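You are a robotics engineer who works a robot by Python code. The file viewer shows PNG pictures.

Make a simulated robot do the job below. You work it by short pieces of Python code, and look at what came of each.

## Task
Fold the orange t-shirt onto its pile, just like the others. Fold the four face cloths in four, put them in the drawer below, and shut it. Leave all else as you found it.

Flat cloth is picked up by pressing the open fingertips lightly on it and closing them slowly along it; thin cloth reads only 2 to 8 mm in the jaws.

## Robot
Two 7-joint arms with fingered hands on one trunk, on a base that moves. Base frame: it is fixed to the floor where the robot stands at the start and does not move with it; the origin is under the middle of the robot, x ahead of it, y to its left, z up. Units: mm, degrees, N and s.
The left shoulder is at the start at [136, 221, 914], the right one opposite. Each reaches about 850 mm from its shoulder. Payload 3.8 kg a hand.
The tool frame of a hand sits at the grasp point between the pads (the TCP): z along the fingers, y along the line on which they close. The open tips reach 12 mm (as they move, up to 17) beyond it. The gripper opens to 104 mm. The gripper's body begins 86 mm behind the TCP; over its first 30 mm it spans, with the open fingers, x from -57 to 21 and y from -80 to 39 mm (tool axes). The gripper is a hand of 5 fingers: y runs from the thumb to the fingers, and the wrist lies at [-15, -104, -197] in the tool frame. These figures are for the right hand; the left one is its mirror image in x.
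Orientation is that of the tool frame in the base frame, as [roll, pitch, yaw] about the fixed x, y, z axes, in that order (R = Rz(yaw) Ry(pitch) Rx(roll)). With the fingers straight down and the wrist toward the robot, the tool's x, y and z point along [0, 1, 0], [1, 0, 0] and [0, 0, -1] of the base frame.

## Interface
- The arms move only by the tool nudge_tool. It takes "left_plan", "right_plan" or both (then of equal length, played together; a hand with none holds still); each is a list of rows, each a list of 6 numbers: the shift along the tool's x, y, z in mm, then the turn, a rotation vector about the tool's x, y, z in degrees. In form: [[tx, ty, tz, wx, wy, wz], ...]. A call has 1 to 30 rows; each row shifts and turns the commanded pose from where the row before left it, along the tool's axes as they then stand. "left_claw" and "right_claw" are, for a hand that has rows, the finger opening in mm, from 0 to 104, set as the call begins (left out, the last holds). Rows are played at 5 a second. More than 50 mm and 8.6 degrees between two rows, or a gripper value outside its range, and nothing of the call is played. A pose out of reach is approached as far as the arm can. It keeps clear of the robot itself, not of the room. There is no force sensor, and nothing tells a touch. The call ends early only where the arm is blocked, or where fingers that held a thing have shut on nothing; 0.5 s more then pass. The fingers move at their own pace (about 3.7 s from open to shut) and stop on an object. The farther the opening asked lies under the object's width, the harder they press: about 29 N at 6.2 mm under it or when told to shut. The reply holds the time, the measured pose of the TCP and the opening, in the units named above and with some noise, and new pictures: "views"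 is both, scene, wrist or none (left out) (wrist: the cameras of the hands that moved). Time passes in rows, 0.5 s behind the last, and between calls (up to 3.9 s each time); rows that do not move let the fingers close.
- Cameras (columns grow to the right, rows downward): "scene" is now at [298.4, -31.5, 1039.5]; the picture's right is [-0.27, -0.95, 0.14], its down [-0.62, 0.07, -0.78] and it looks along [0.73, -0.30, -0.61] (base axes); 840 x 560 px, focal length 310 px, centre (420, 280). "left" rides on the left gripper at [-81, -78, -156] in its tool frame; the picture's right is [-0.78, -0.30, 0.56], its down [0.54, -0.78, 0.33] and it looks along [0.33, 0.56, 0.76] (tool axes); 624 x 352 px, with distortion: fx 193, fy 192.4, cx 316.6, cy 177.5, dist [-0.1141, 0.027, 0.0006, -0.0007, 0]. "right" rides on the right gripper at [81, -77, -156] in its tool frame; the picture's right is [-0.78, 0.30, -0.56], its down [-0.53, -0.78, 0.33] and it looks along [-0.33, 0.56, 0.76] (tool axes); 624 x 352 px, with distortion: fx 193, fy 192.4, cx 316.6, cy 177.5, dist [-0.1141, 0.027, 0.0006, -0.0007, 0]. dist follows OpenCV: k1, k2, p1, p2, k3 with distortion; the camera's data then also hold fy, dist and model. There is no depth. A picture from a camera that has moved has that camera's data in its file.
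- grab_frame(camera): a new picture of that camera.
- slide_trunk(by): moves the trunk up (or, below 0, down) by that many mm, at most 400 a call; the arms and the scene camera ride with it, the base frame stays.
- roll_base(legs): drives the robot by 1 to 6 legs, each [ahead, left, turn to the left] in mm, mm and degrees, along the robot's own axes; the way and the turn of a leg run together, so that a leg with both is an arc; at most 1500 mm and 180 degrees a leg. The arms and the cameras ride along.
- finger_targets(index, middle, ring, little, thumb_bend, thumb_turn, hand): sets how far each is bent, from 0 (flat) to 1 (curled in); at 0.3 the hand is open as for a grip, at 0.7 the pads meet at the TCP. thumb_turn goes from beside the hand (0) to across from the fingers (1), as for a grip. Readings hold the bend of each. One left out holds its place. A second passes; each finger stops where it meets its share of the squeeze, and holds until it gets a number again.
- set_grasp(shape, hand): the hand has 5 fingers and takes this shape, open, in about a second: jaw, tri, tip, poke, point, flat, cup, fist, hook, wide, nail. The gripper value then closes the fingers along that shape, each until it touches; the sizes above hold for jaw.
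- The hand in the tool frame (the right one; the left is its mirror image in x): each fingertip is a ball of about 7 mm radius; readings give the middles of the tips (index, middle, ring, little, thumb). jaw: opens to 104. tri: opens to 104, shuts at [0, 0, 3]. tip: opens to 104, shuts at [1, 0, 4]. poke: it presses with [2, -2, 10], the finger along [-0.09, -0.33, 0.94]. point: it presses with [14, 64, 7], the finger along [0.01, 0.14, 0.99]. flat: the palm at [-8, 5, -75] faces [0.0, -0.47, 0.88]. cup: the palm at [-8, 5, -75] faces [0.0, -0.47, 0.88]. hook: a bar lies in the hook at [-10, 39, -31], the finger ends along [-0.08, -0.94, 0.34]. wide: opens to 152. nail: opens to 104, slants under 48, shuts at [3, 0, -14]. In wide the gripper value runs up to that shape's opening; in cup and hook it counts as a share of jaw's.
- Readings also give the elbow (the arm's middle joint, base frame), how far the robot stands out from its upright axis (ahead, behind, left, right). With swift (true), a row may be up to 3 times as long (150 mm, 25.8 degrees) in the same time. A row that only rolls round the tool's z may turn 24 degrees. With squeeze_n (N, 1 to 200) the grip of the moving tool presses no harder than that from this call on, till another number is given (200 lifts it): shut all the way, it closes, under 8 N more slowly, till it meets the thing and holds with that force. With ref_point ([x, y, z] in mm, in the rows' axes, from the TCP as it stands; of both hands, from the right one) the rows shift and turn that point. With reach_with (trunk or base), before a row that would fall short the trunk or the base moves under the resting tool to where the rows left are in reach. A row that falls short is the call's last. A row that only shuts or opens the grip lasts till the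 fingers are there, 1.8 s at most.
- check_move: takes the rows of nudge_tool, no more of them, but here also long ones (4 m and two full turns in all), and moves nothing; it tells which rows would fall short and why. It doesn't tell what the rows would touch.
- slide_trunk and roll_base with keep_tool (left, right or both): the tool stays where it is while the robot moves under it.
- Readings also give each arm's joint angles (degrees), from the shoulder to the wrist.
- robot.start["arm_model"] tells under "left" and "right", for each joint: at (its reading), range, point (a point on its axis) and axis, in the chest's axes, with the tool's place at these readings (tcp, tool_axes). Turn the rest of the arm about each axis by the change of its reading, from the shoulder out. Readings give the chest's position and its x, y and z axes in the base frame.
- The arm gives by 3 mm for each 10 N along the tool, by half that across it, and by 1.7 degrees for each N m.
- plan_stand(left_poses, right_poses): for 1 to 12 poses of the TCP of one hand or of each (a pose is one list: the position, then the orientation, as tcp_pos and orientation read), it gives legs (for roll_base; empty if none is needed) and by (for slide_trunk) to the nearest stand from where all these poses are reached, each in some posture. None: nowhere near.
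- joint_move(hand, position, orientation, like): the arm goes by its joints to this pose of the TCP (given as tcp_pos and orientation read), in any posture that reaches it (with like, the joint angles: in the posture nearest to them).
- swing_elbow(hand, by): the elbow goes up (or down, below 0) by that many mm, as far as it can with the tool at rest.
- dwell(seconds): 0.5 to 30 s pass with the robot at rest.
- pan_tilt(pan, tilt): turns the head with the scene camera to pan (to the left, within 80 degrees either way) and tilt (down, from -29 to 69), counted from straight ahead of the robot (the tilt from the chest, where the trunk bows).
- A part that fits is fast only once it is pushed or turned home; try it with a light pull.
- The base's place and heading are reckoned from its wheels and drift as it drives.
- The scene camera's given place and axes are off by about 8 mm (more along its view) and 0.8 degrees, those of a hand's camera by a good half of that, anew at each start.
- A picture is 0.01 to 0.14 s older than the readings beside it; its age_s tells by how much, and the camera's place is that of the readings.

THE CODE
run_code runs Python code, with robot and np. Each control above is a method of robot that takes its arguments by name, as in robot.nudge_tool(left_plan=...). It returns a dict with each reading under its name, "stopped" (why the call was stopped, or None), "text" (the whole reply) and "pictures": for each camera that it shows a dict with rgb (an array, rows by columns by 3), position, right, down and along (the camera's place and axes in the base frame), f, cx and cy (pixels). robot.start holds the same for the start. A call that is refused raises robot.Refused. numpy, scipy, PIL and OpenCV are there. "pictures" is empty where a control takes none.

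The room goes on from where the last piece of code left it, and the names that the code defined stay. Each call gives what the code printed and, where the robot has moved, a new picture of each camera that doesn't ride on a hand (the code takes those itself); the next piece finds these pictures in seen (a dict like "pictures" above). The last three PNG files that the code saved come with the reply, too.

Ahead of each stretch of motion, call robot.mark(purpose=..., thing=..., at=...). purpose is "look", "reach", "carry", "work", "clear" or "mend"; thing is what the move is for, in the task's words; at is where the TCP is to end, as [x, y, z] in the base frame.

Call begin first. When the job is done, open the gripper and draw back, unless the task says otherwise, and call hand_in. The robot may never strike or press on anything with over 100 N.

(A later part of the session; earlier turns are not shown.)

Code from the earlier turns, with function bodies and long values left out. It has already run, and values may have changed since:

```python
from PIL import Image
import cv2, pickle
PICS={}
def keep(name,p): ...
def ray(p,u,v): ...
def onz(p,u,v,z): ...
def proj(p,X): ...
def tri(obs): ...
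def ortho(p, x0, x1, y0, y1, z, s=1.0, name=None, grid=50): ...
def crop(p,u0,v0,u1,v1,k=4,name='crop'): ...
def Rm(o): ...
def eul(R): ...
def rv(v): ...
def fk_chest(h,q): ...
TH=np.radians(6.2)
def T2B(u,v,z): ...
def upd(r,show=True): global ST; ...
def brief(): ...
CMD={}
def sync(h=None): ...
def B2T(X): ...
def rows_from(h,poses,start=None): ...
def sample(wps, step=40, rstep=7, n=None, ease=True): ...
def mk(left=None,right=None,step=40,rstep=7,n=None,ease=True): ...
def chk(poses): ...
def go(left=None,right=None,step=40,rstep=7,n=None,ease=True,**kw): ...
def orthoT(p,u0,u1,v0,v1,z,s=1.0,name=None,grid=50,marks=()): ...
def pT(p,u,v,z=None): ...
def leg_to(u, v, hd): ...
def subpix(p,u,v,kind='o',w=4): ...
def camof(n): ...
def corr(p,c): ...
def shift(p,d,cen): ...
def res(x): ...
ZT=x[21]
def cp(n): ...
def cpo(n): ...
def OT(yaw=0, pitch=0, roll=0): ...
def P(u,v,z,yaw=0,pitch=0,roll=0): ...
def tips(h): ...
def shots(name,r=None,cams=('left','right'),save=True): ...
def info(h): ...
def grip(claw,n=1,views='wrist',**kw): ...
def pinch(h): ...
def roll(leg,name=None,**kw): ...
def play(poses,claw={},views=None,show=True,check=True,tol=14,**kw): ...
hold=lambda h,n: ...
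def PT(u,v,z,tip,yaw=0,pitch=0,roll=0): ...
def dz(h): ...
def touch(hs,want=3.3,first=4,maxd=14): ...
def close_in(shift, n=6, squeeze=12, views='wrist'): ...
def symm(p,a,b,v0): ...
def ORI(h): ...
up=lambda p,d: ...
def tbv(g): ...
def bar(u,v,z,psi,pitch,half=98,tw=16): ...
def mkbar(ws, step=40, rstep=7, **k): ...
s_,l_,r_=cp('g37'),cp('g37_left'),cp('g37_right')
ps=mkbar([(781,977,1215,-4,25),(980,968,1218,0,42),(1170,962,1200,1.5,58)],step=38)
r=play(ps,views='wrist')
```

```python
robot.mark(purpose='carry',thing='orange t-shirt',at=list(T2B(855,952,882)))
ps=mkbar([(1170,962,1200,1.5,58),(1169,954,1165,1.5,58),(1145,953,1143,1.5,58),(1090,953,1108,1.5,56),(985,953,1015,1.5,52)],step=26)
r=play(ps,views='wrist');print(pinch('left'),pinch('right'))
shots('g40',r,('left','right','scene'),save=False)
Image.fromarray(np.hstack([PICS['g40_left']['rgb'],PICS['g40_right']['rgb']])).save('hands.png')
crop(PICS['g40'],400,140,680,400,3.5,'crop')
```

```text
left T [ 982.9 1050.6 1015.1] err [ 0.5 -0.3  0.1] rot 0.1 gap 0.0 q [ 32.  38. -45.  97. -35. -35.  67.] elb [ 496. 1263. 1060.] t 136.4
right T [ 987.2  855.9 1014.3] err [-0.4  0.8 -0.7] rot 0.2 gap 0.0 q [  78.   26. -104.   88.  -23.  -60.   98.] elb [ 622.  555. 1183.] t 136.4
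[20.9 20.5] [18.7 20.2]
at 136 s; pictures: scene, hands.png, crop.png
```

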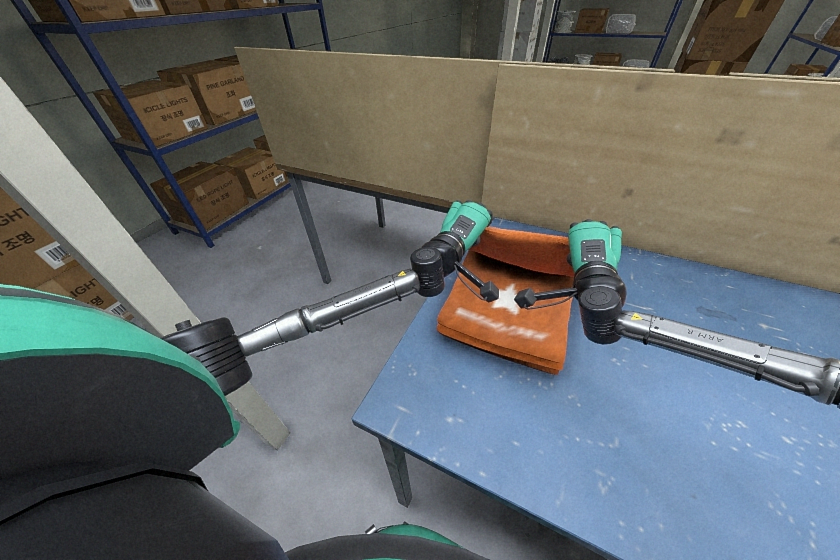

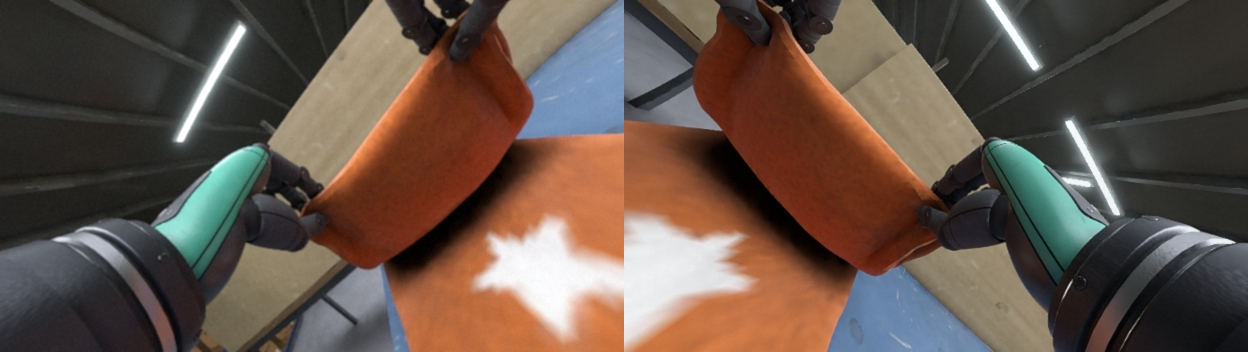

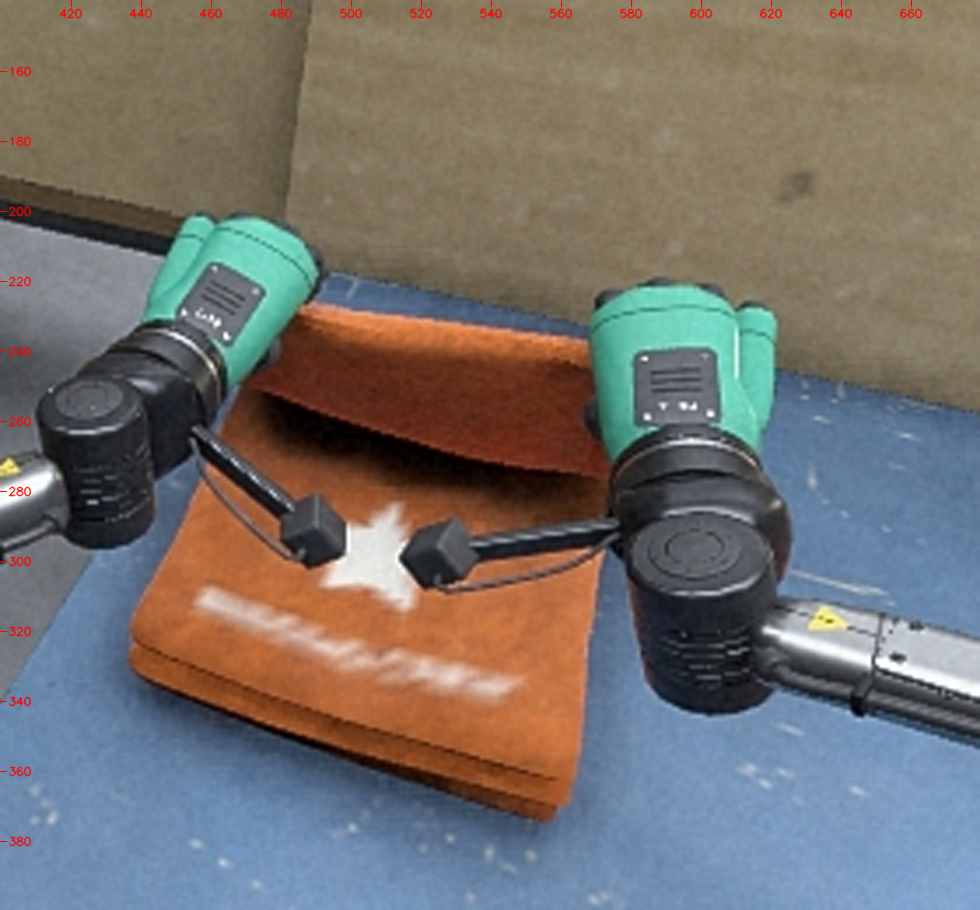

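```python
ps=mkbar([(985,953,1015,1.5,52),(905,952,940,1.2,47),(860,952,890,1,42)],step=26)
r=play(ps,views='wrist');print(pinch('left'),pinch('right'))
shots('g41',r,('left','right','scene'),save=False)
Image.fromarray(np.hstack([PICS['g41_left']['rgb'],PICS['g41_right']['rgb']])).save('hands.png')
crop(PICS['g41'],400,200,640,420,4,'crop')
orthoT(cp('g41'),740,1300,740,1200,866,1.6,'o2')
```

```text
left T [ 858.4 1049.6  890.8] err [ 0.1 -0.3  0.8] rot 0.4 gap 0.0 q [ 11.  44. -45. 108. -45. -40.  75.] elb [ 411. 1287. 1040.] t 142.0
right T [861.6 854.1 890.1] err [-0.1  0.1  0.1] rot 0.2 gap 0.0 q [  66.   29. -110.  100.  -27.  -72.  100.] elb [ 593.  540. 1130.] t 142.0
[20.9 20.5] [18.5 19.6]
at 142 s; pictures: scene, hands.png, crop.png, o2.png
```

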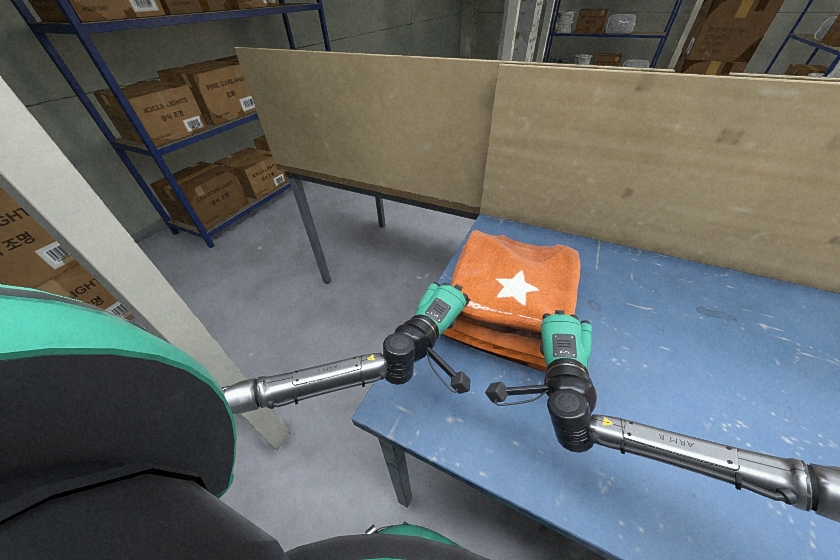

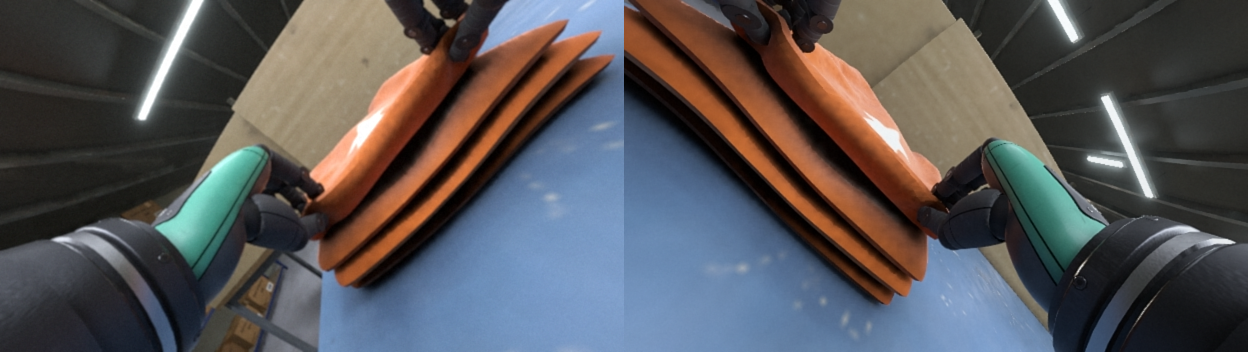

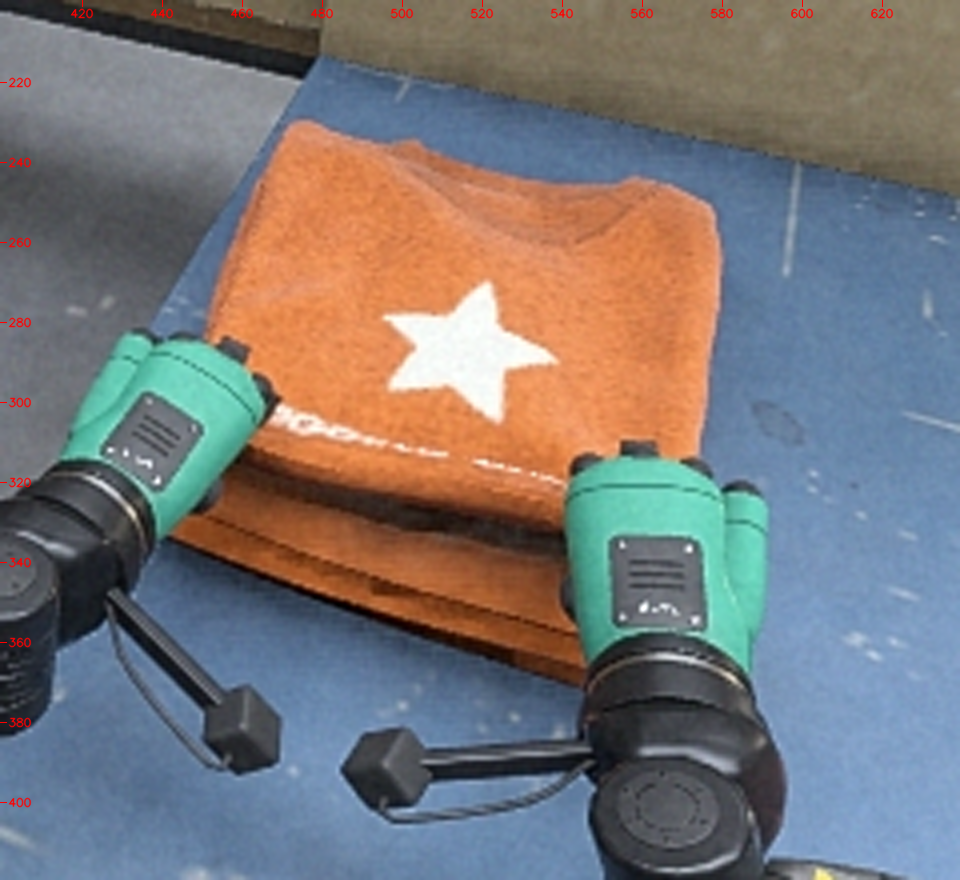

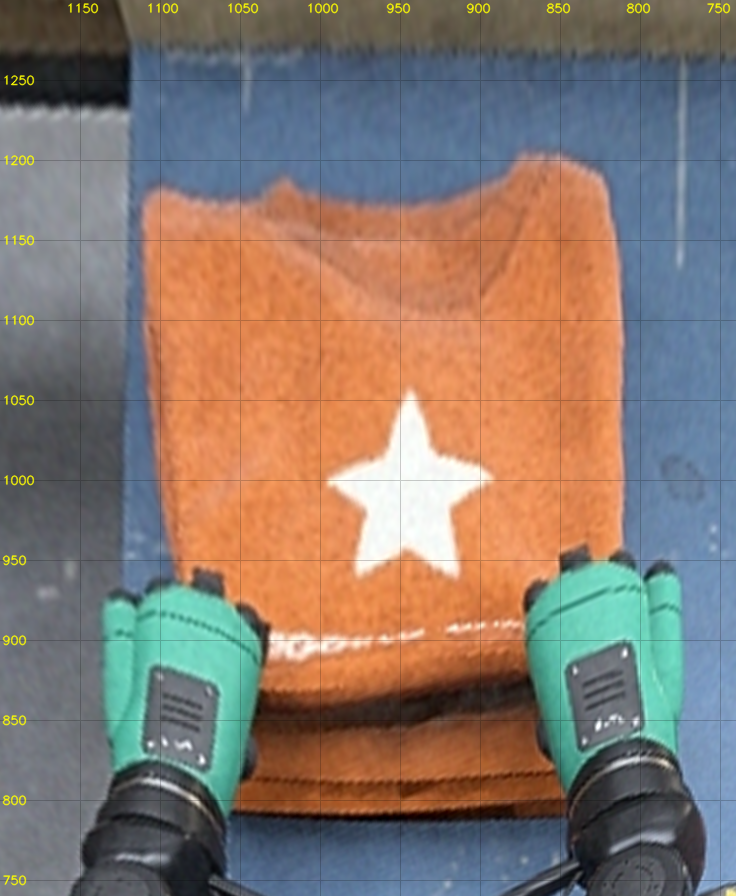

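```python
a=crop(PICS['g41_left'],290,0,480,240,4,None);b=crop(PICS['g41_right'],140,0,330,240,4,None)
Image.fromarray(np.hstack([a,b])).save('hands.png')
s_,l_,r_=cp('g41'),cp('g41_left'),cp('g41_right')
for z in(860,875,890,905):
    print(z,'FL',proj(r_,onz(s_,475,231,z)).round(0),pT(s_,475,231,z),'FR',proj(l_,onz(s_,574,249,z)).round(0),pT(s_,574,249,z))
print('star',[ (z,proj(l_,onz(s_,517,288,z)).round(0),proj(r_,onz(s_,517,288,z)).round(0)) for z in(860,875,890)])
```

```text
860 FL [233.  89.] [1181.9 1103.9  860. ] FR [390.  98.] [1203.5  831.2  860. ]
875 FL [236.  85.] [1160.7 1098.7  875. ] FR [387.  94.] [1181.6  833.7  875. ]
890 FL [239.  80.] [1139.4 1093.6  890. ] FR [385.  89.] [1159.8  836.3  890. ]
905 FL [242.  74.] [1118.2 1088.5  905. ] FR [382.  84.] [1138.   838.8  905. ]
star [(860, array([382., 137.]), array([258., 148.])), (875, array([378., 131.]), array([263., 143.])), (890, array([373., 124.]), array([269., 137.]))]
at 142 s; pictures: hands.png
```

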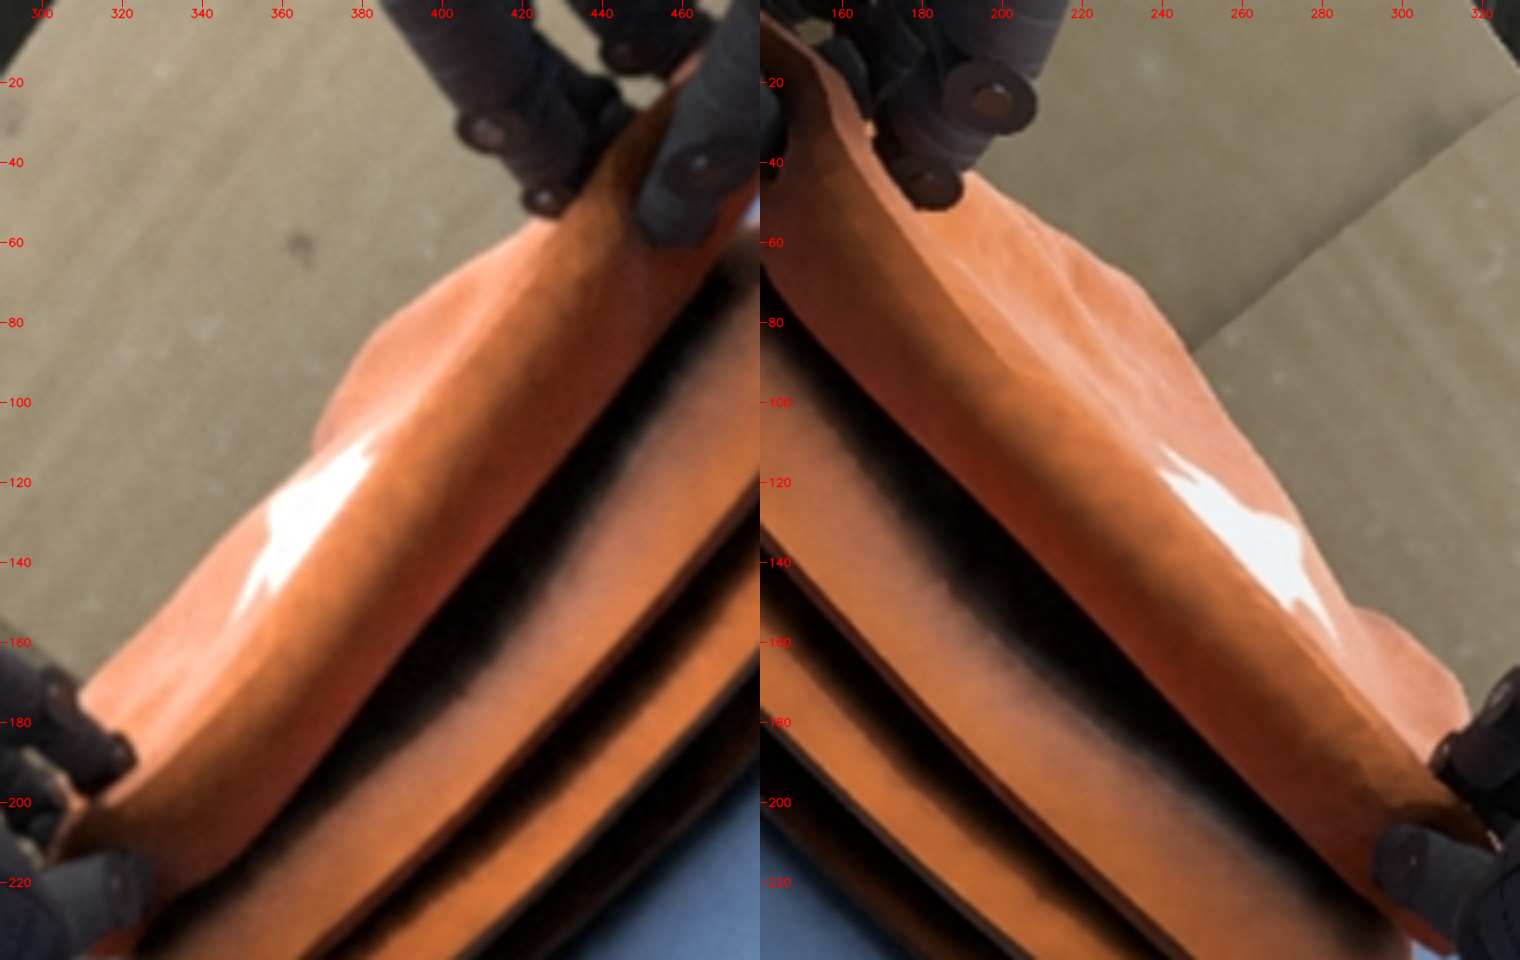

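```python
ps=mkbar([(860,952,890,1,42),(843,953,882,1,42)],step=8)
r=play(ps,views='wrist');print(pinch('left'),pinch('right'))
shots('g42',r,('left','right','scene'),save=False)
a=crop(PICS['g42_left'],290,0,480,240,4,None);b=crop(PICS['g42_right'],140,0,330,240,4,None)
Image.fromarray(np.hstack([a,b])).save('hands.png')
crop(PICS['g42'],400,200,640,420,4,'crop')
```

```text
left T [ 841.8 1050.6  883.4] err [ 0.5 -0.3  1.4] rot 0.3 gap 0.0 q [  9.  46. -46. 110. -48. -41.  78.] elb [ 401. 1293. 1043.] t 147.3
right T [845.1 855.1 882.4] err [0.4 0.2 0.4] rot 0.2 gap 0.0 q [  65.   29. -112.  101.  -28.  -74.  101.] elb [ 591.  541. 1126.] t 147.3
[21.2 21.4] [19.7 22.7]
at 147 s; pictures: scene, hands.png, crop.png
```

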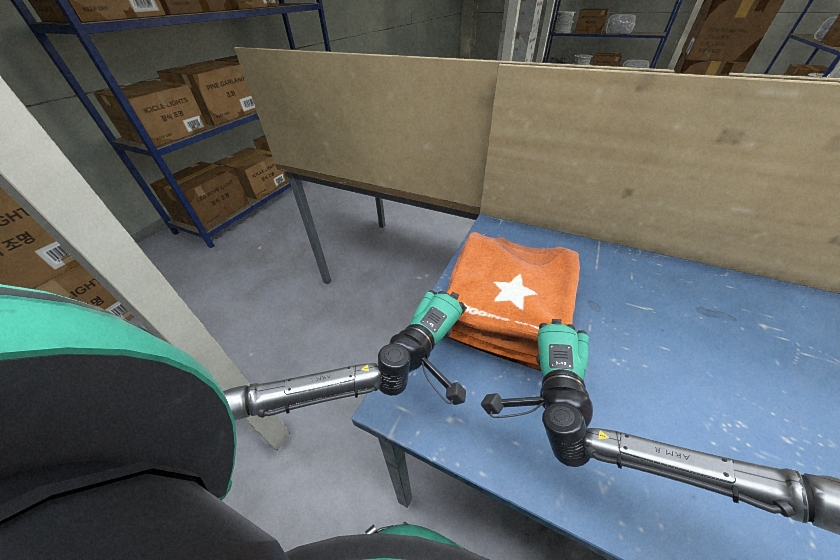

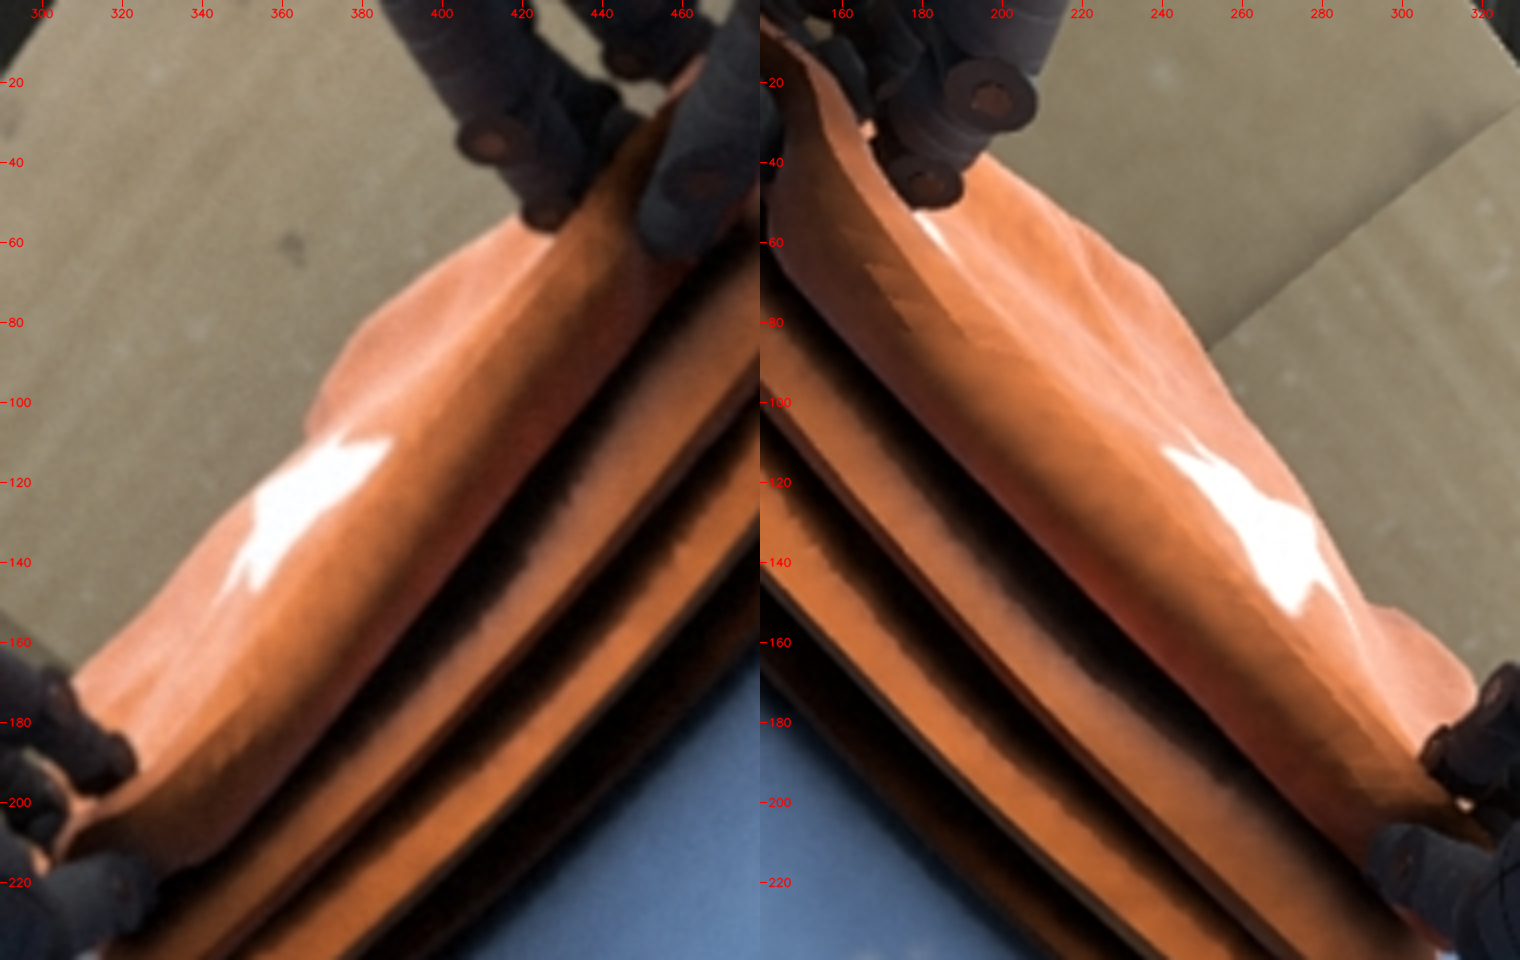

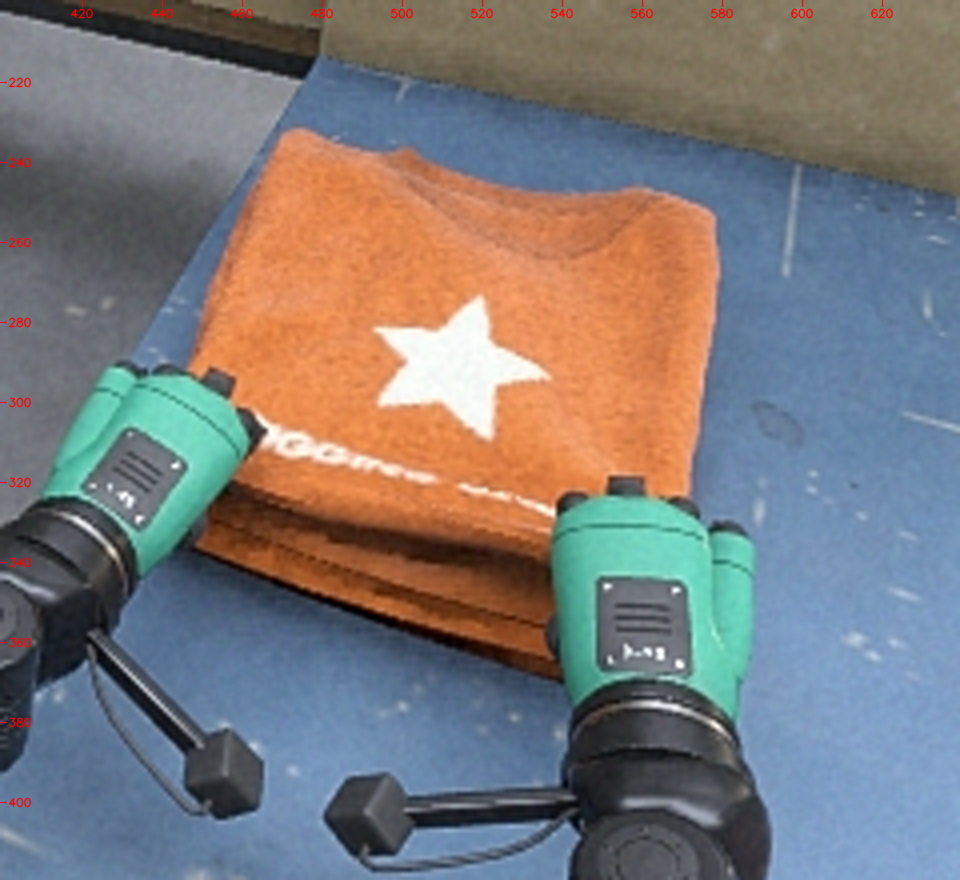

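```python
robot.mark(purpose='clear',thing='orange t-shirt',at=list(T2B(790,850,885)))
p0,R0=CMD['right']
ps=mk(right=[(p0+T2B(-55,0,4),R0)],step=16);ps={'right':hold('right',3)+ps['right']}
play(ps,claw={'right':26},show=False)
robot.mark(purpose='look',thing='orange t-shirt',at=list(T2B(1020,690,880)))
r=go(right=[P(780,790,890,15,40),P(850,700,890,28,40),P(1015,690,875,42,40)],views='wrist')
shots('g43',r,('left','right','scene'),save=False)
crop(PICS['g43_right'],0,0,400,300,3.5,'hands')
```

```text
right T [1014.9  690.3  875. ] err [-0.1  0.3  0. ] rot 0.2 gap 26.0 q [ 45.  22. -32.  37. -53.  41.  80.] elb [ 564.  561. 1074.] t 154.4
at 154 s; pictures: scene, hands.png
```

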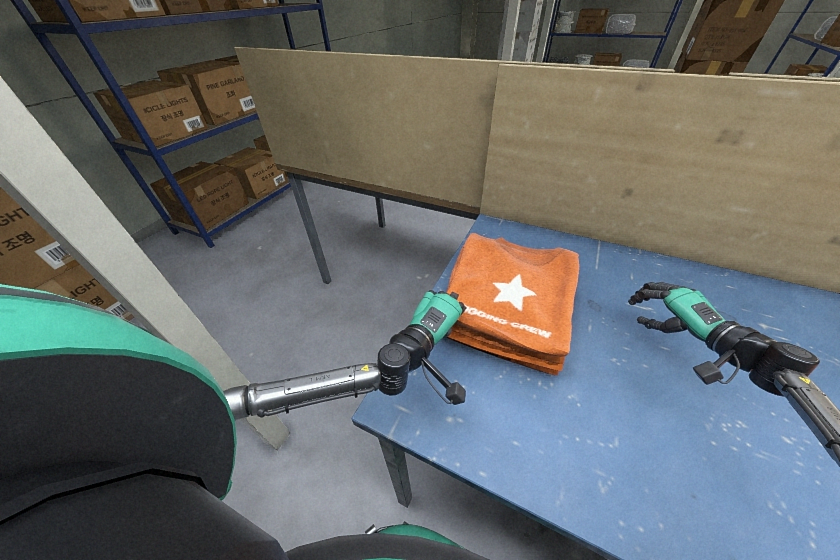

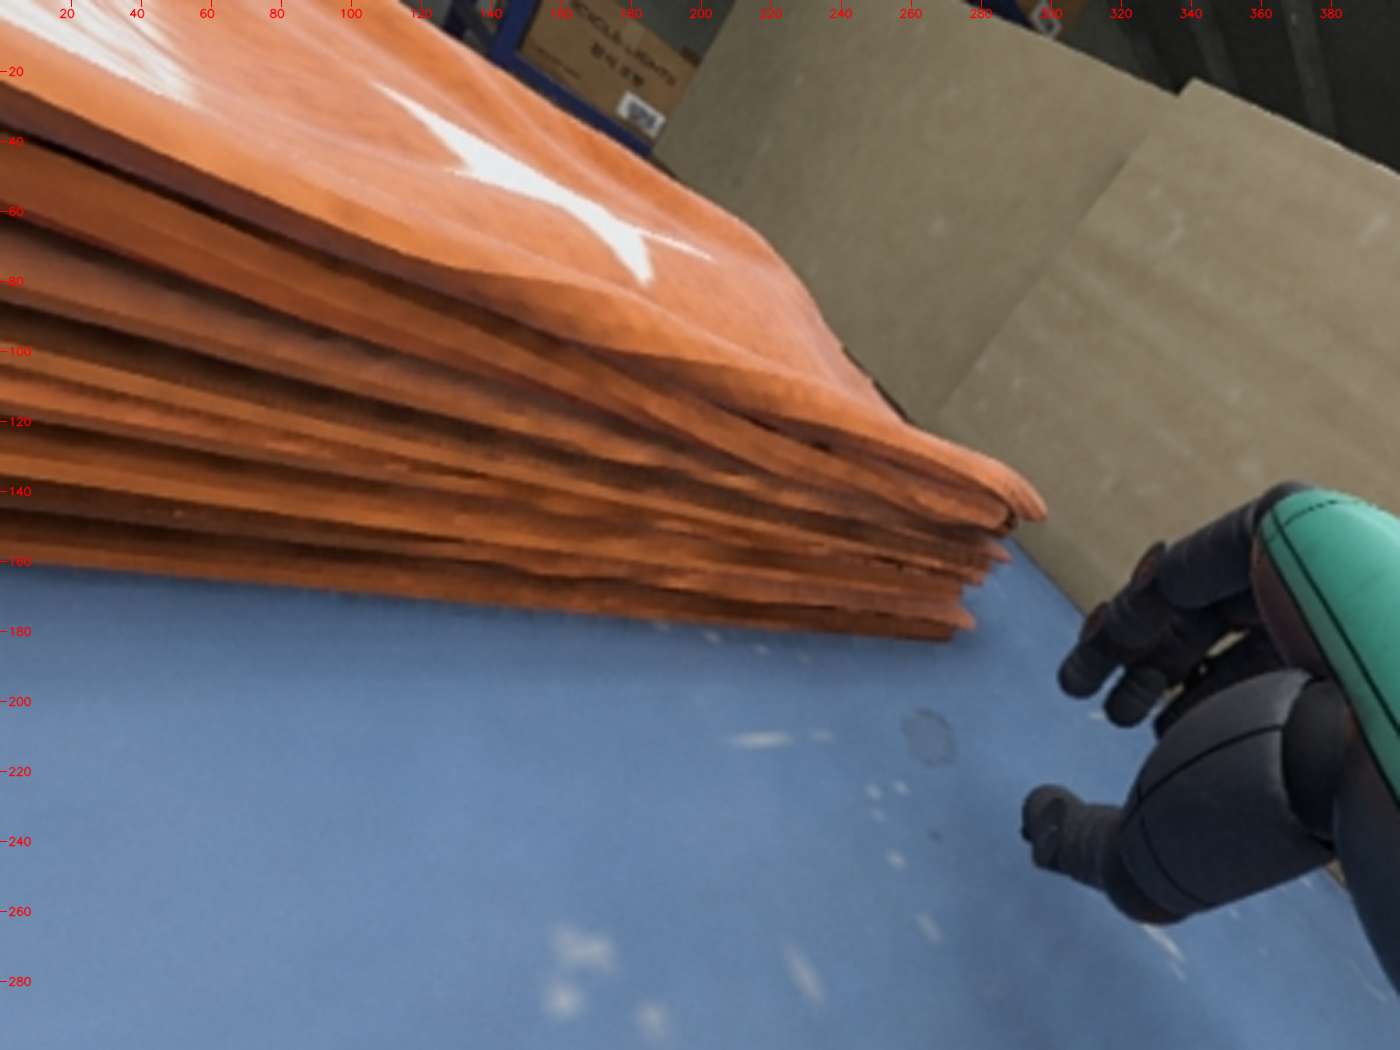

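```python
def plane(p,O,ex,ey,xr,yr,s=2.,name=None,grid=20):
    # view on the plane O + a*ex + b*ey (table axes); a to the right, b up
    A=xr[0]+(np.arange(int((xr[1]-xr[0])*s))+.5)/s;B=yr[1]-(np.arange(int((yr[1]-yr[0])*s))+.5)/s
    X=np.array(O)[None,None]+A[None,:,None]*np.array(ex)+B[:,None,None]*np.array(ey)
    Xb=X@rv([0,0,np.degrees(TH)]).T
    uv=np.nan_to_num(proj(p,Xb),nan=-100).astype(np.float32);im=cv2.remap(p['rgb'],uv[...,0],uv[...,1],cv2.INTER_CUBIC)
    for a in range(int(np.ceil(xr[0]/50))*50,int(xr[1]),50):
        c=int((a-xr[0])*s);cv2.line(im,(c,0),(c,8),(255,255,0),1);cv2.putText(im,str(a),(c-14,20),0,.4,(255,255,0),1,cv2.LINE_AA)
    for b in range(int(np.ceil(yr[0]/grid))*grid,int(yr[1]),grid):
        c=int((yr[1]-b)*s);cv2.line(im,(0,c),(8,c),(255,255,0),1);cv2.putText(im,str(b),(10,c+4),0,.4,(255,255,0),1,cv2.LINE_AA)
    if name: Image.fromarray(im).save(name+'.png')
    return im
plane(cp('g43_right'),(0,820,0),(-1,0,0),(0,0,1),(-1220,-800),(780,940),3.4,'o1')
s_,r_=cp('g43'),cp('g43_right')
print('star',[B2T(x) if i==0 else x for i,x in enumerate(tri([(s_,515,291),(r_,163,57)]))])
print('FR',[B2T(x) if i==0 else x for i,x in enumerate(tri([(s_,578,253),(r_,298,147)]))])
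print('FL',[B2T(x) if i==0 else x for i,x in enumerate(tri([(s_,474,233),(r_,217,66)]))])
print('bottom FR',pT(r_,271,182,803),'bottom side',pT(r_,20,161,803))
orthoT(s_,740,1300,740,1200,885,1.6,'o2')
```

```text
star [array([951.9274501 , 941.29813542, 892.6       ]), [2.7, 2.7]]
FR [array([1148.42709627,  825.09663346,  889.3       ]), [0.6, 0.6]]
FL [array([1098.34755724, 1086.33317335,  910.3       ]), [1.5, 1.5]]
bottom FR [1149.5  826.5  803. ] bottom side [872.1 825.4 803. ]
at 154 s; pictures: o1.png, o2.png
```

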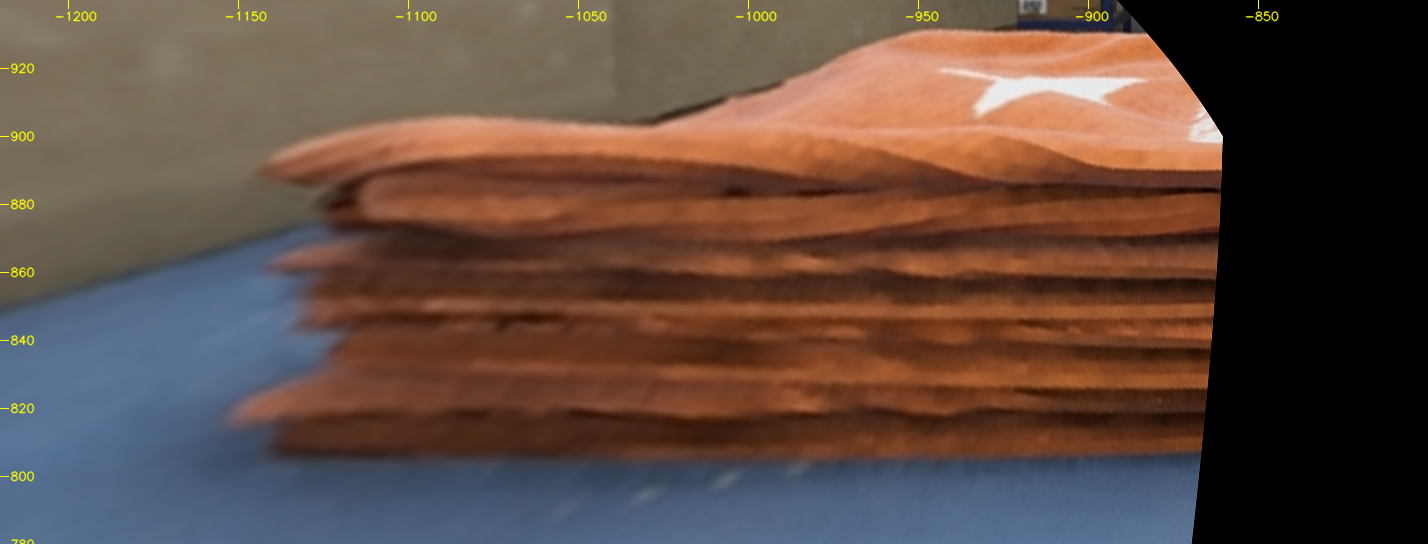

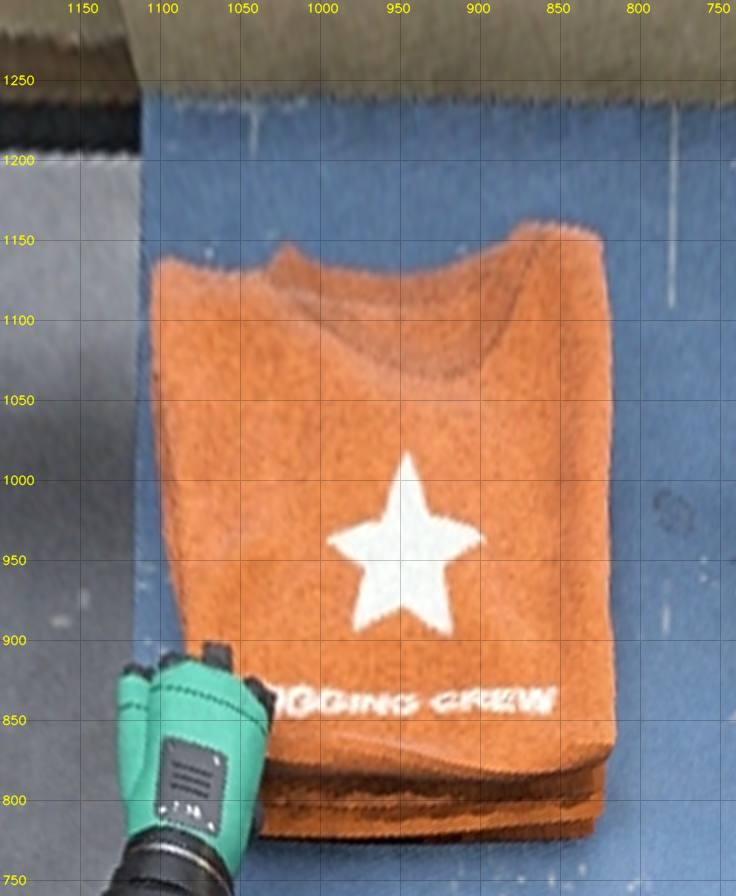

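```python
robot.mark(purpose='clear',thing='orange t-shirt',at=list(T2B(770,1070,935)))
p0,R0=CMD['left']
ps=mk(left=[(p0+T2B(-55,0,4),R0)],right=[P(975,685,885,36,34)],step=16);ps={h:hold(h,3)+ps[h] for h in ps}
play(ps,claw={'left':34,'right':34},show=False)
r=go(left=[P(765,1065,910,-18,25),P(770,1075,935,-20,5)],right=[P(870,678,915,27,20),P(770,675,935,20,5)],views='wrist')
shots('g44',r,('left','right','scene'),save=False)
crop(PICS['g44'],400,200,640,420,4,'crop')
Image.fromarray(np.hstack([PICS['g44_left']['rgb'],PICS['g44_right']['rgb']])).save('hands.png')
```

```text
left T [ 770.3 1075.1  934.9] err [ 0.3  0.1 -0.1] rot 0.0 gap 35.1 q [ 32.  70. -50. 126.  38. -51.  41.] elb [ 433. 1365. 1161.] t 160.0
right T [770.4 675.1 935.7] err [0.4 0.2 0.7] rot 0.3 gap 33.2 q [  -1.   17.    0.  126. -154.   79.  172.] elb [369. 571. 979.] t 160.0
at 160 s; pictures: scene, crop.png, hands.png
```

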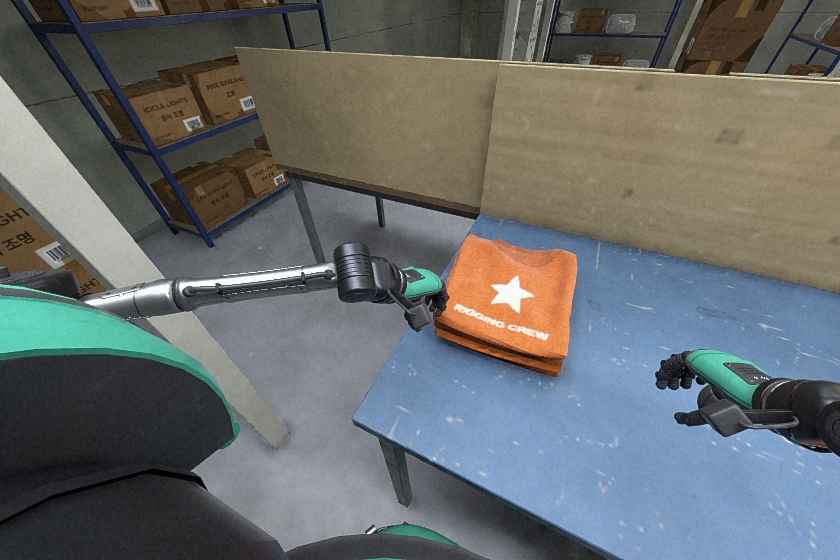

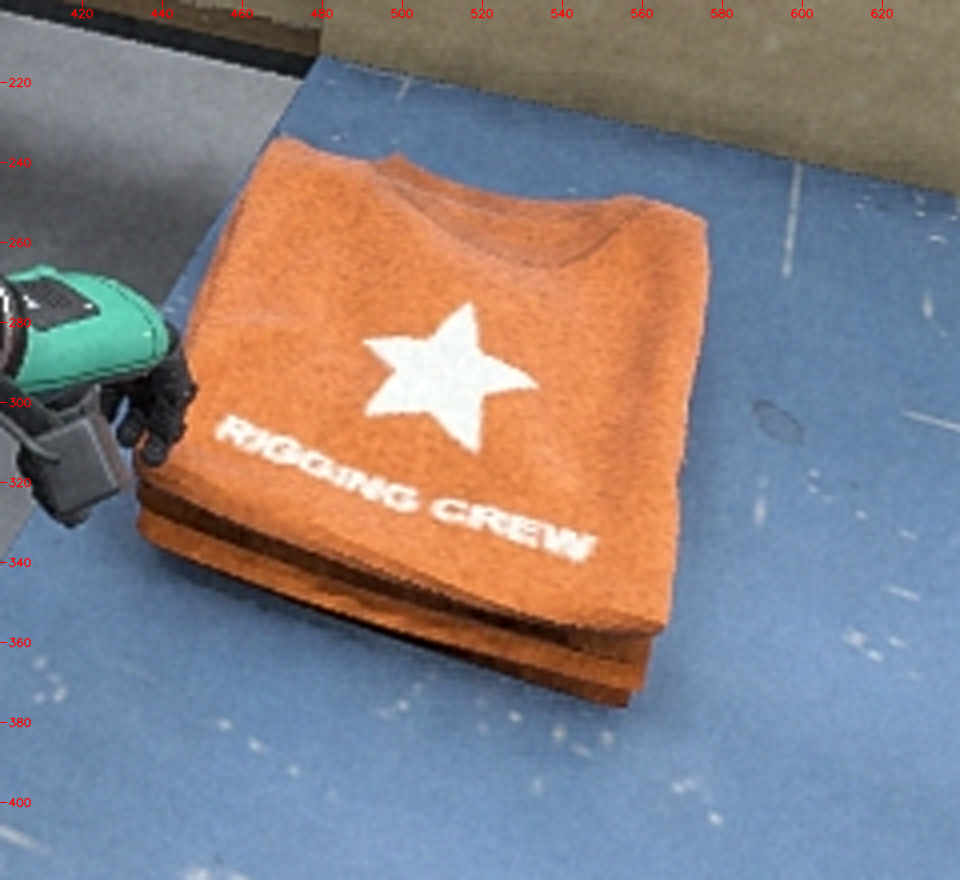

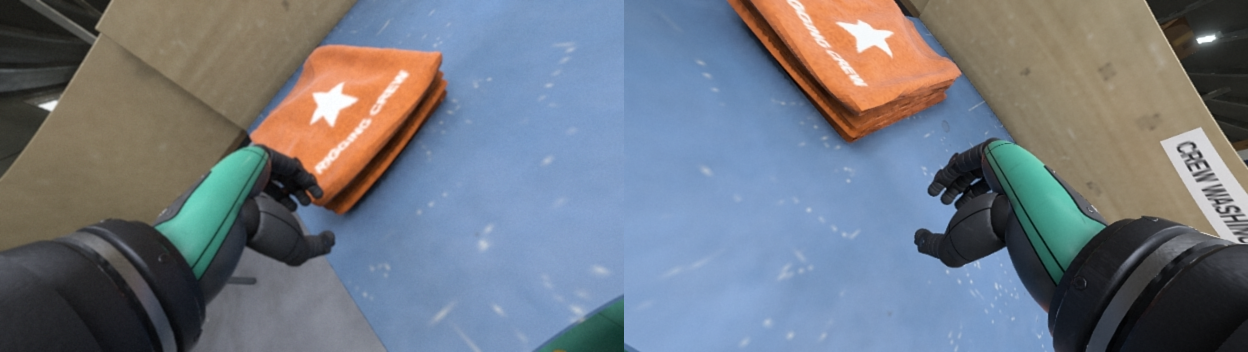

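```python
s_,l_,r_=cp('g44'),cp('g44_left'),cp('g44_right')
def T3(o):
    X,e=tri(o);return B2T(X).round(1),e
print('star',T3([(s_,512,293),(l_,333,103),(r_,244,38)]))
print('NR',T3([(s_,565,357),(l_,442,54),(r_,236,112)]))
print('FR',T3([(s_,576,255),(r_,336,73)]))
print('FL',T3([(s_,470,235),(l_,250,140)]))
a=orthoT(s_,740,1240,760,1180,888,1.7);b=orthoT(cp('g39'),740,1240,760,1180,856,1.7)
Image.fromarray(np.hstack([a,b])).save('o1.png')
```

```text
star (array([944.7, 946.9, 885.9]), [0.8, 2.0, 1.3])
NR (array([824.3, 820.1, 885.8]), [2.5, 1.4, 1.1])
FR (array([1131.1,  829.4,  894.7]), [1.4, 1.4])
FL (array([1146.5, 1115.4,  868.5]), [7.0, 7.0])
at 160 s; pictures: o1.png
```

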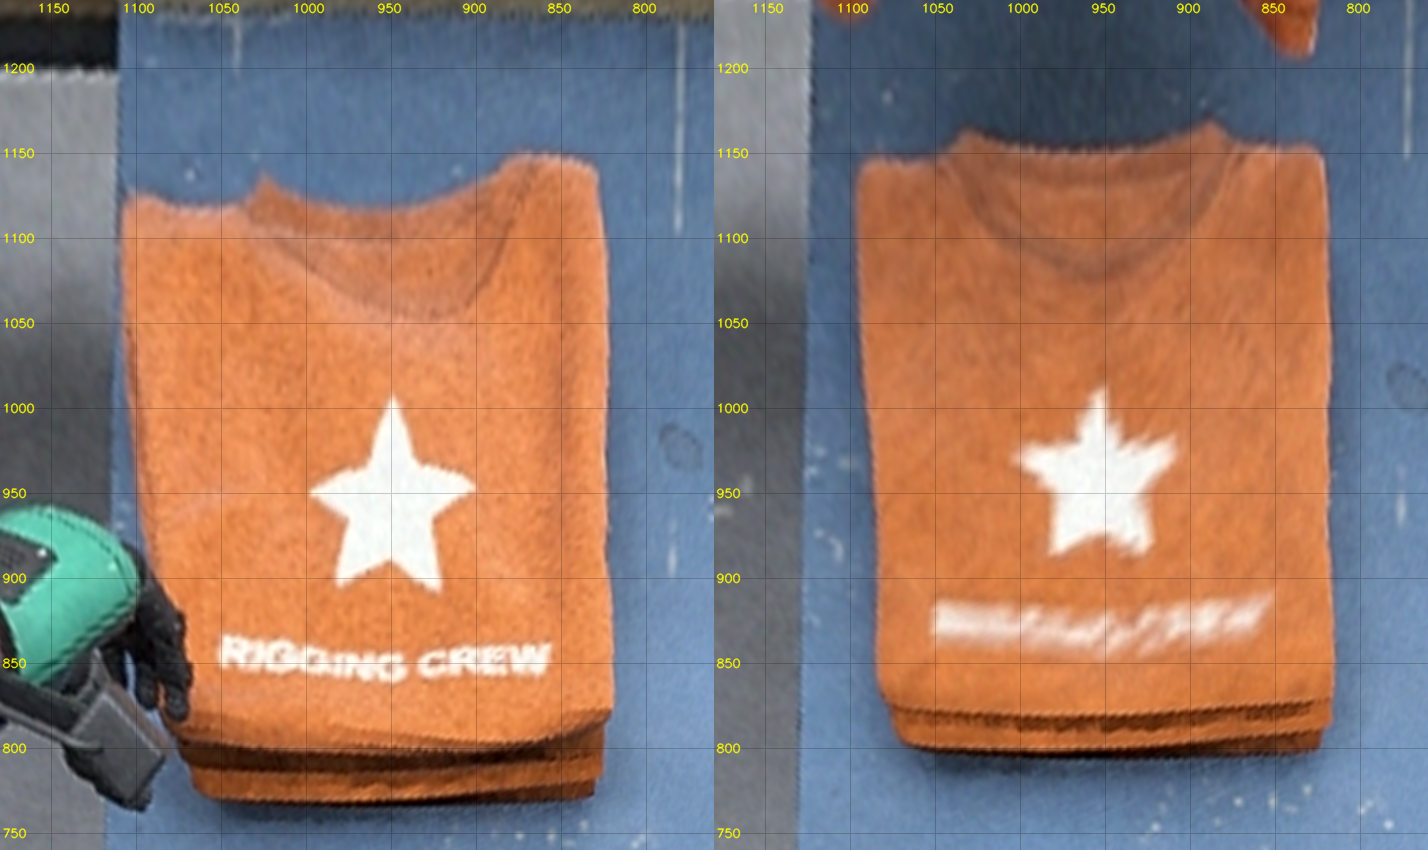

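```python
robot.mark(purpose='reach',thing='face cloths',at=list(T2B(756,-130,935)))
r=roll(leg_to(322,-335,6.2),'c0')
r=upd(robot.pan_tilt(pan=-8,tilt=52),False);PICS['c1']=r['pictures']['scene']
shots('c1',None,('left','right'),save=False)
Image.fromarray(np.hstack([PICS['c1_left']['rgb'],PICS['c1_right']['rgb']])).save('hands.png')
orthoT(cp('c1'),450,1400,-950,200,ZT,1.1,'o1')
```

```text
base T [ 324.1 -333.4] hd 5.6 t 167.0 L [ 760.  -142.7  935.6] R [ 754.9 -541.6  935.2]
at 168 s; pictures: scene, hands.png, o1.png
```

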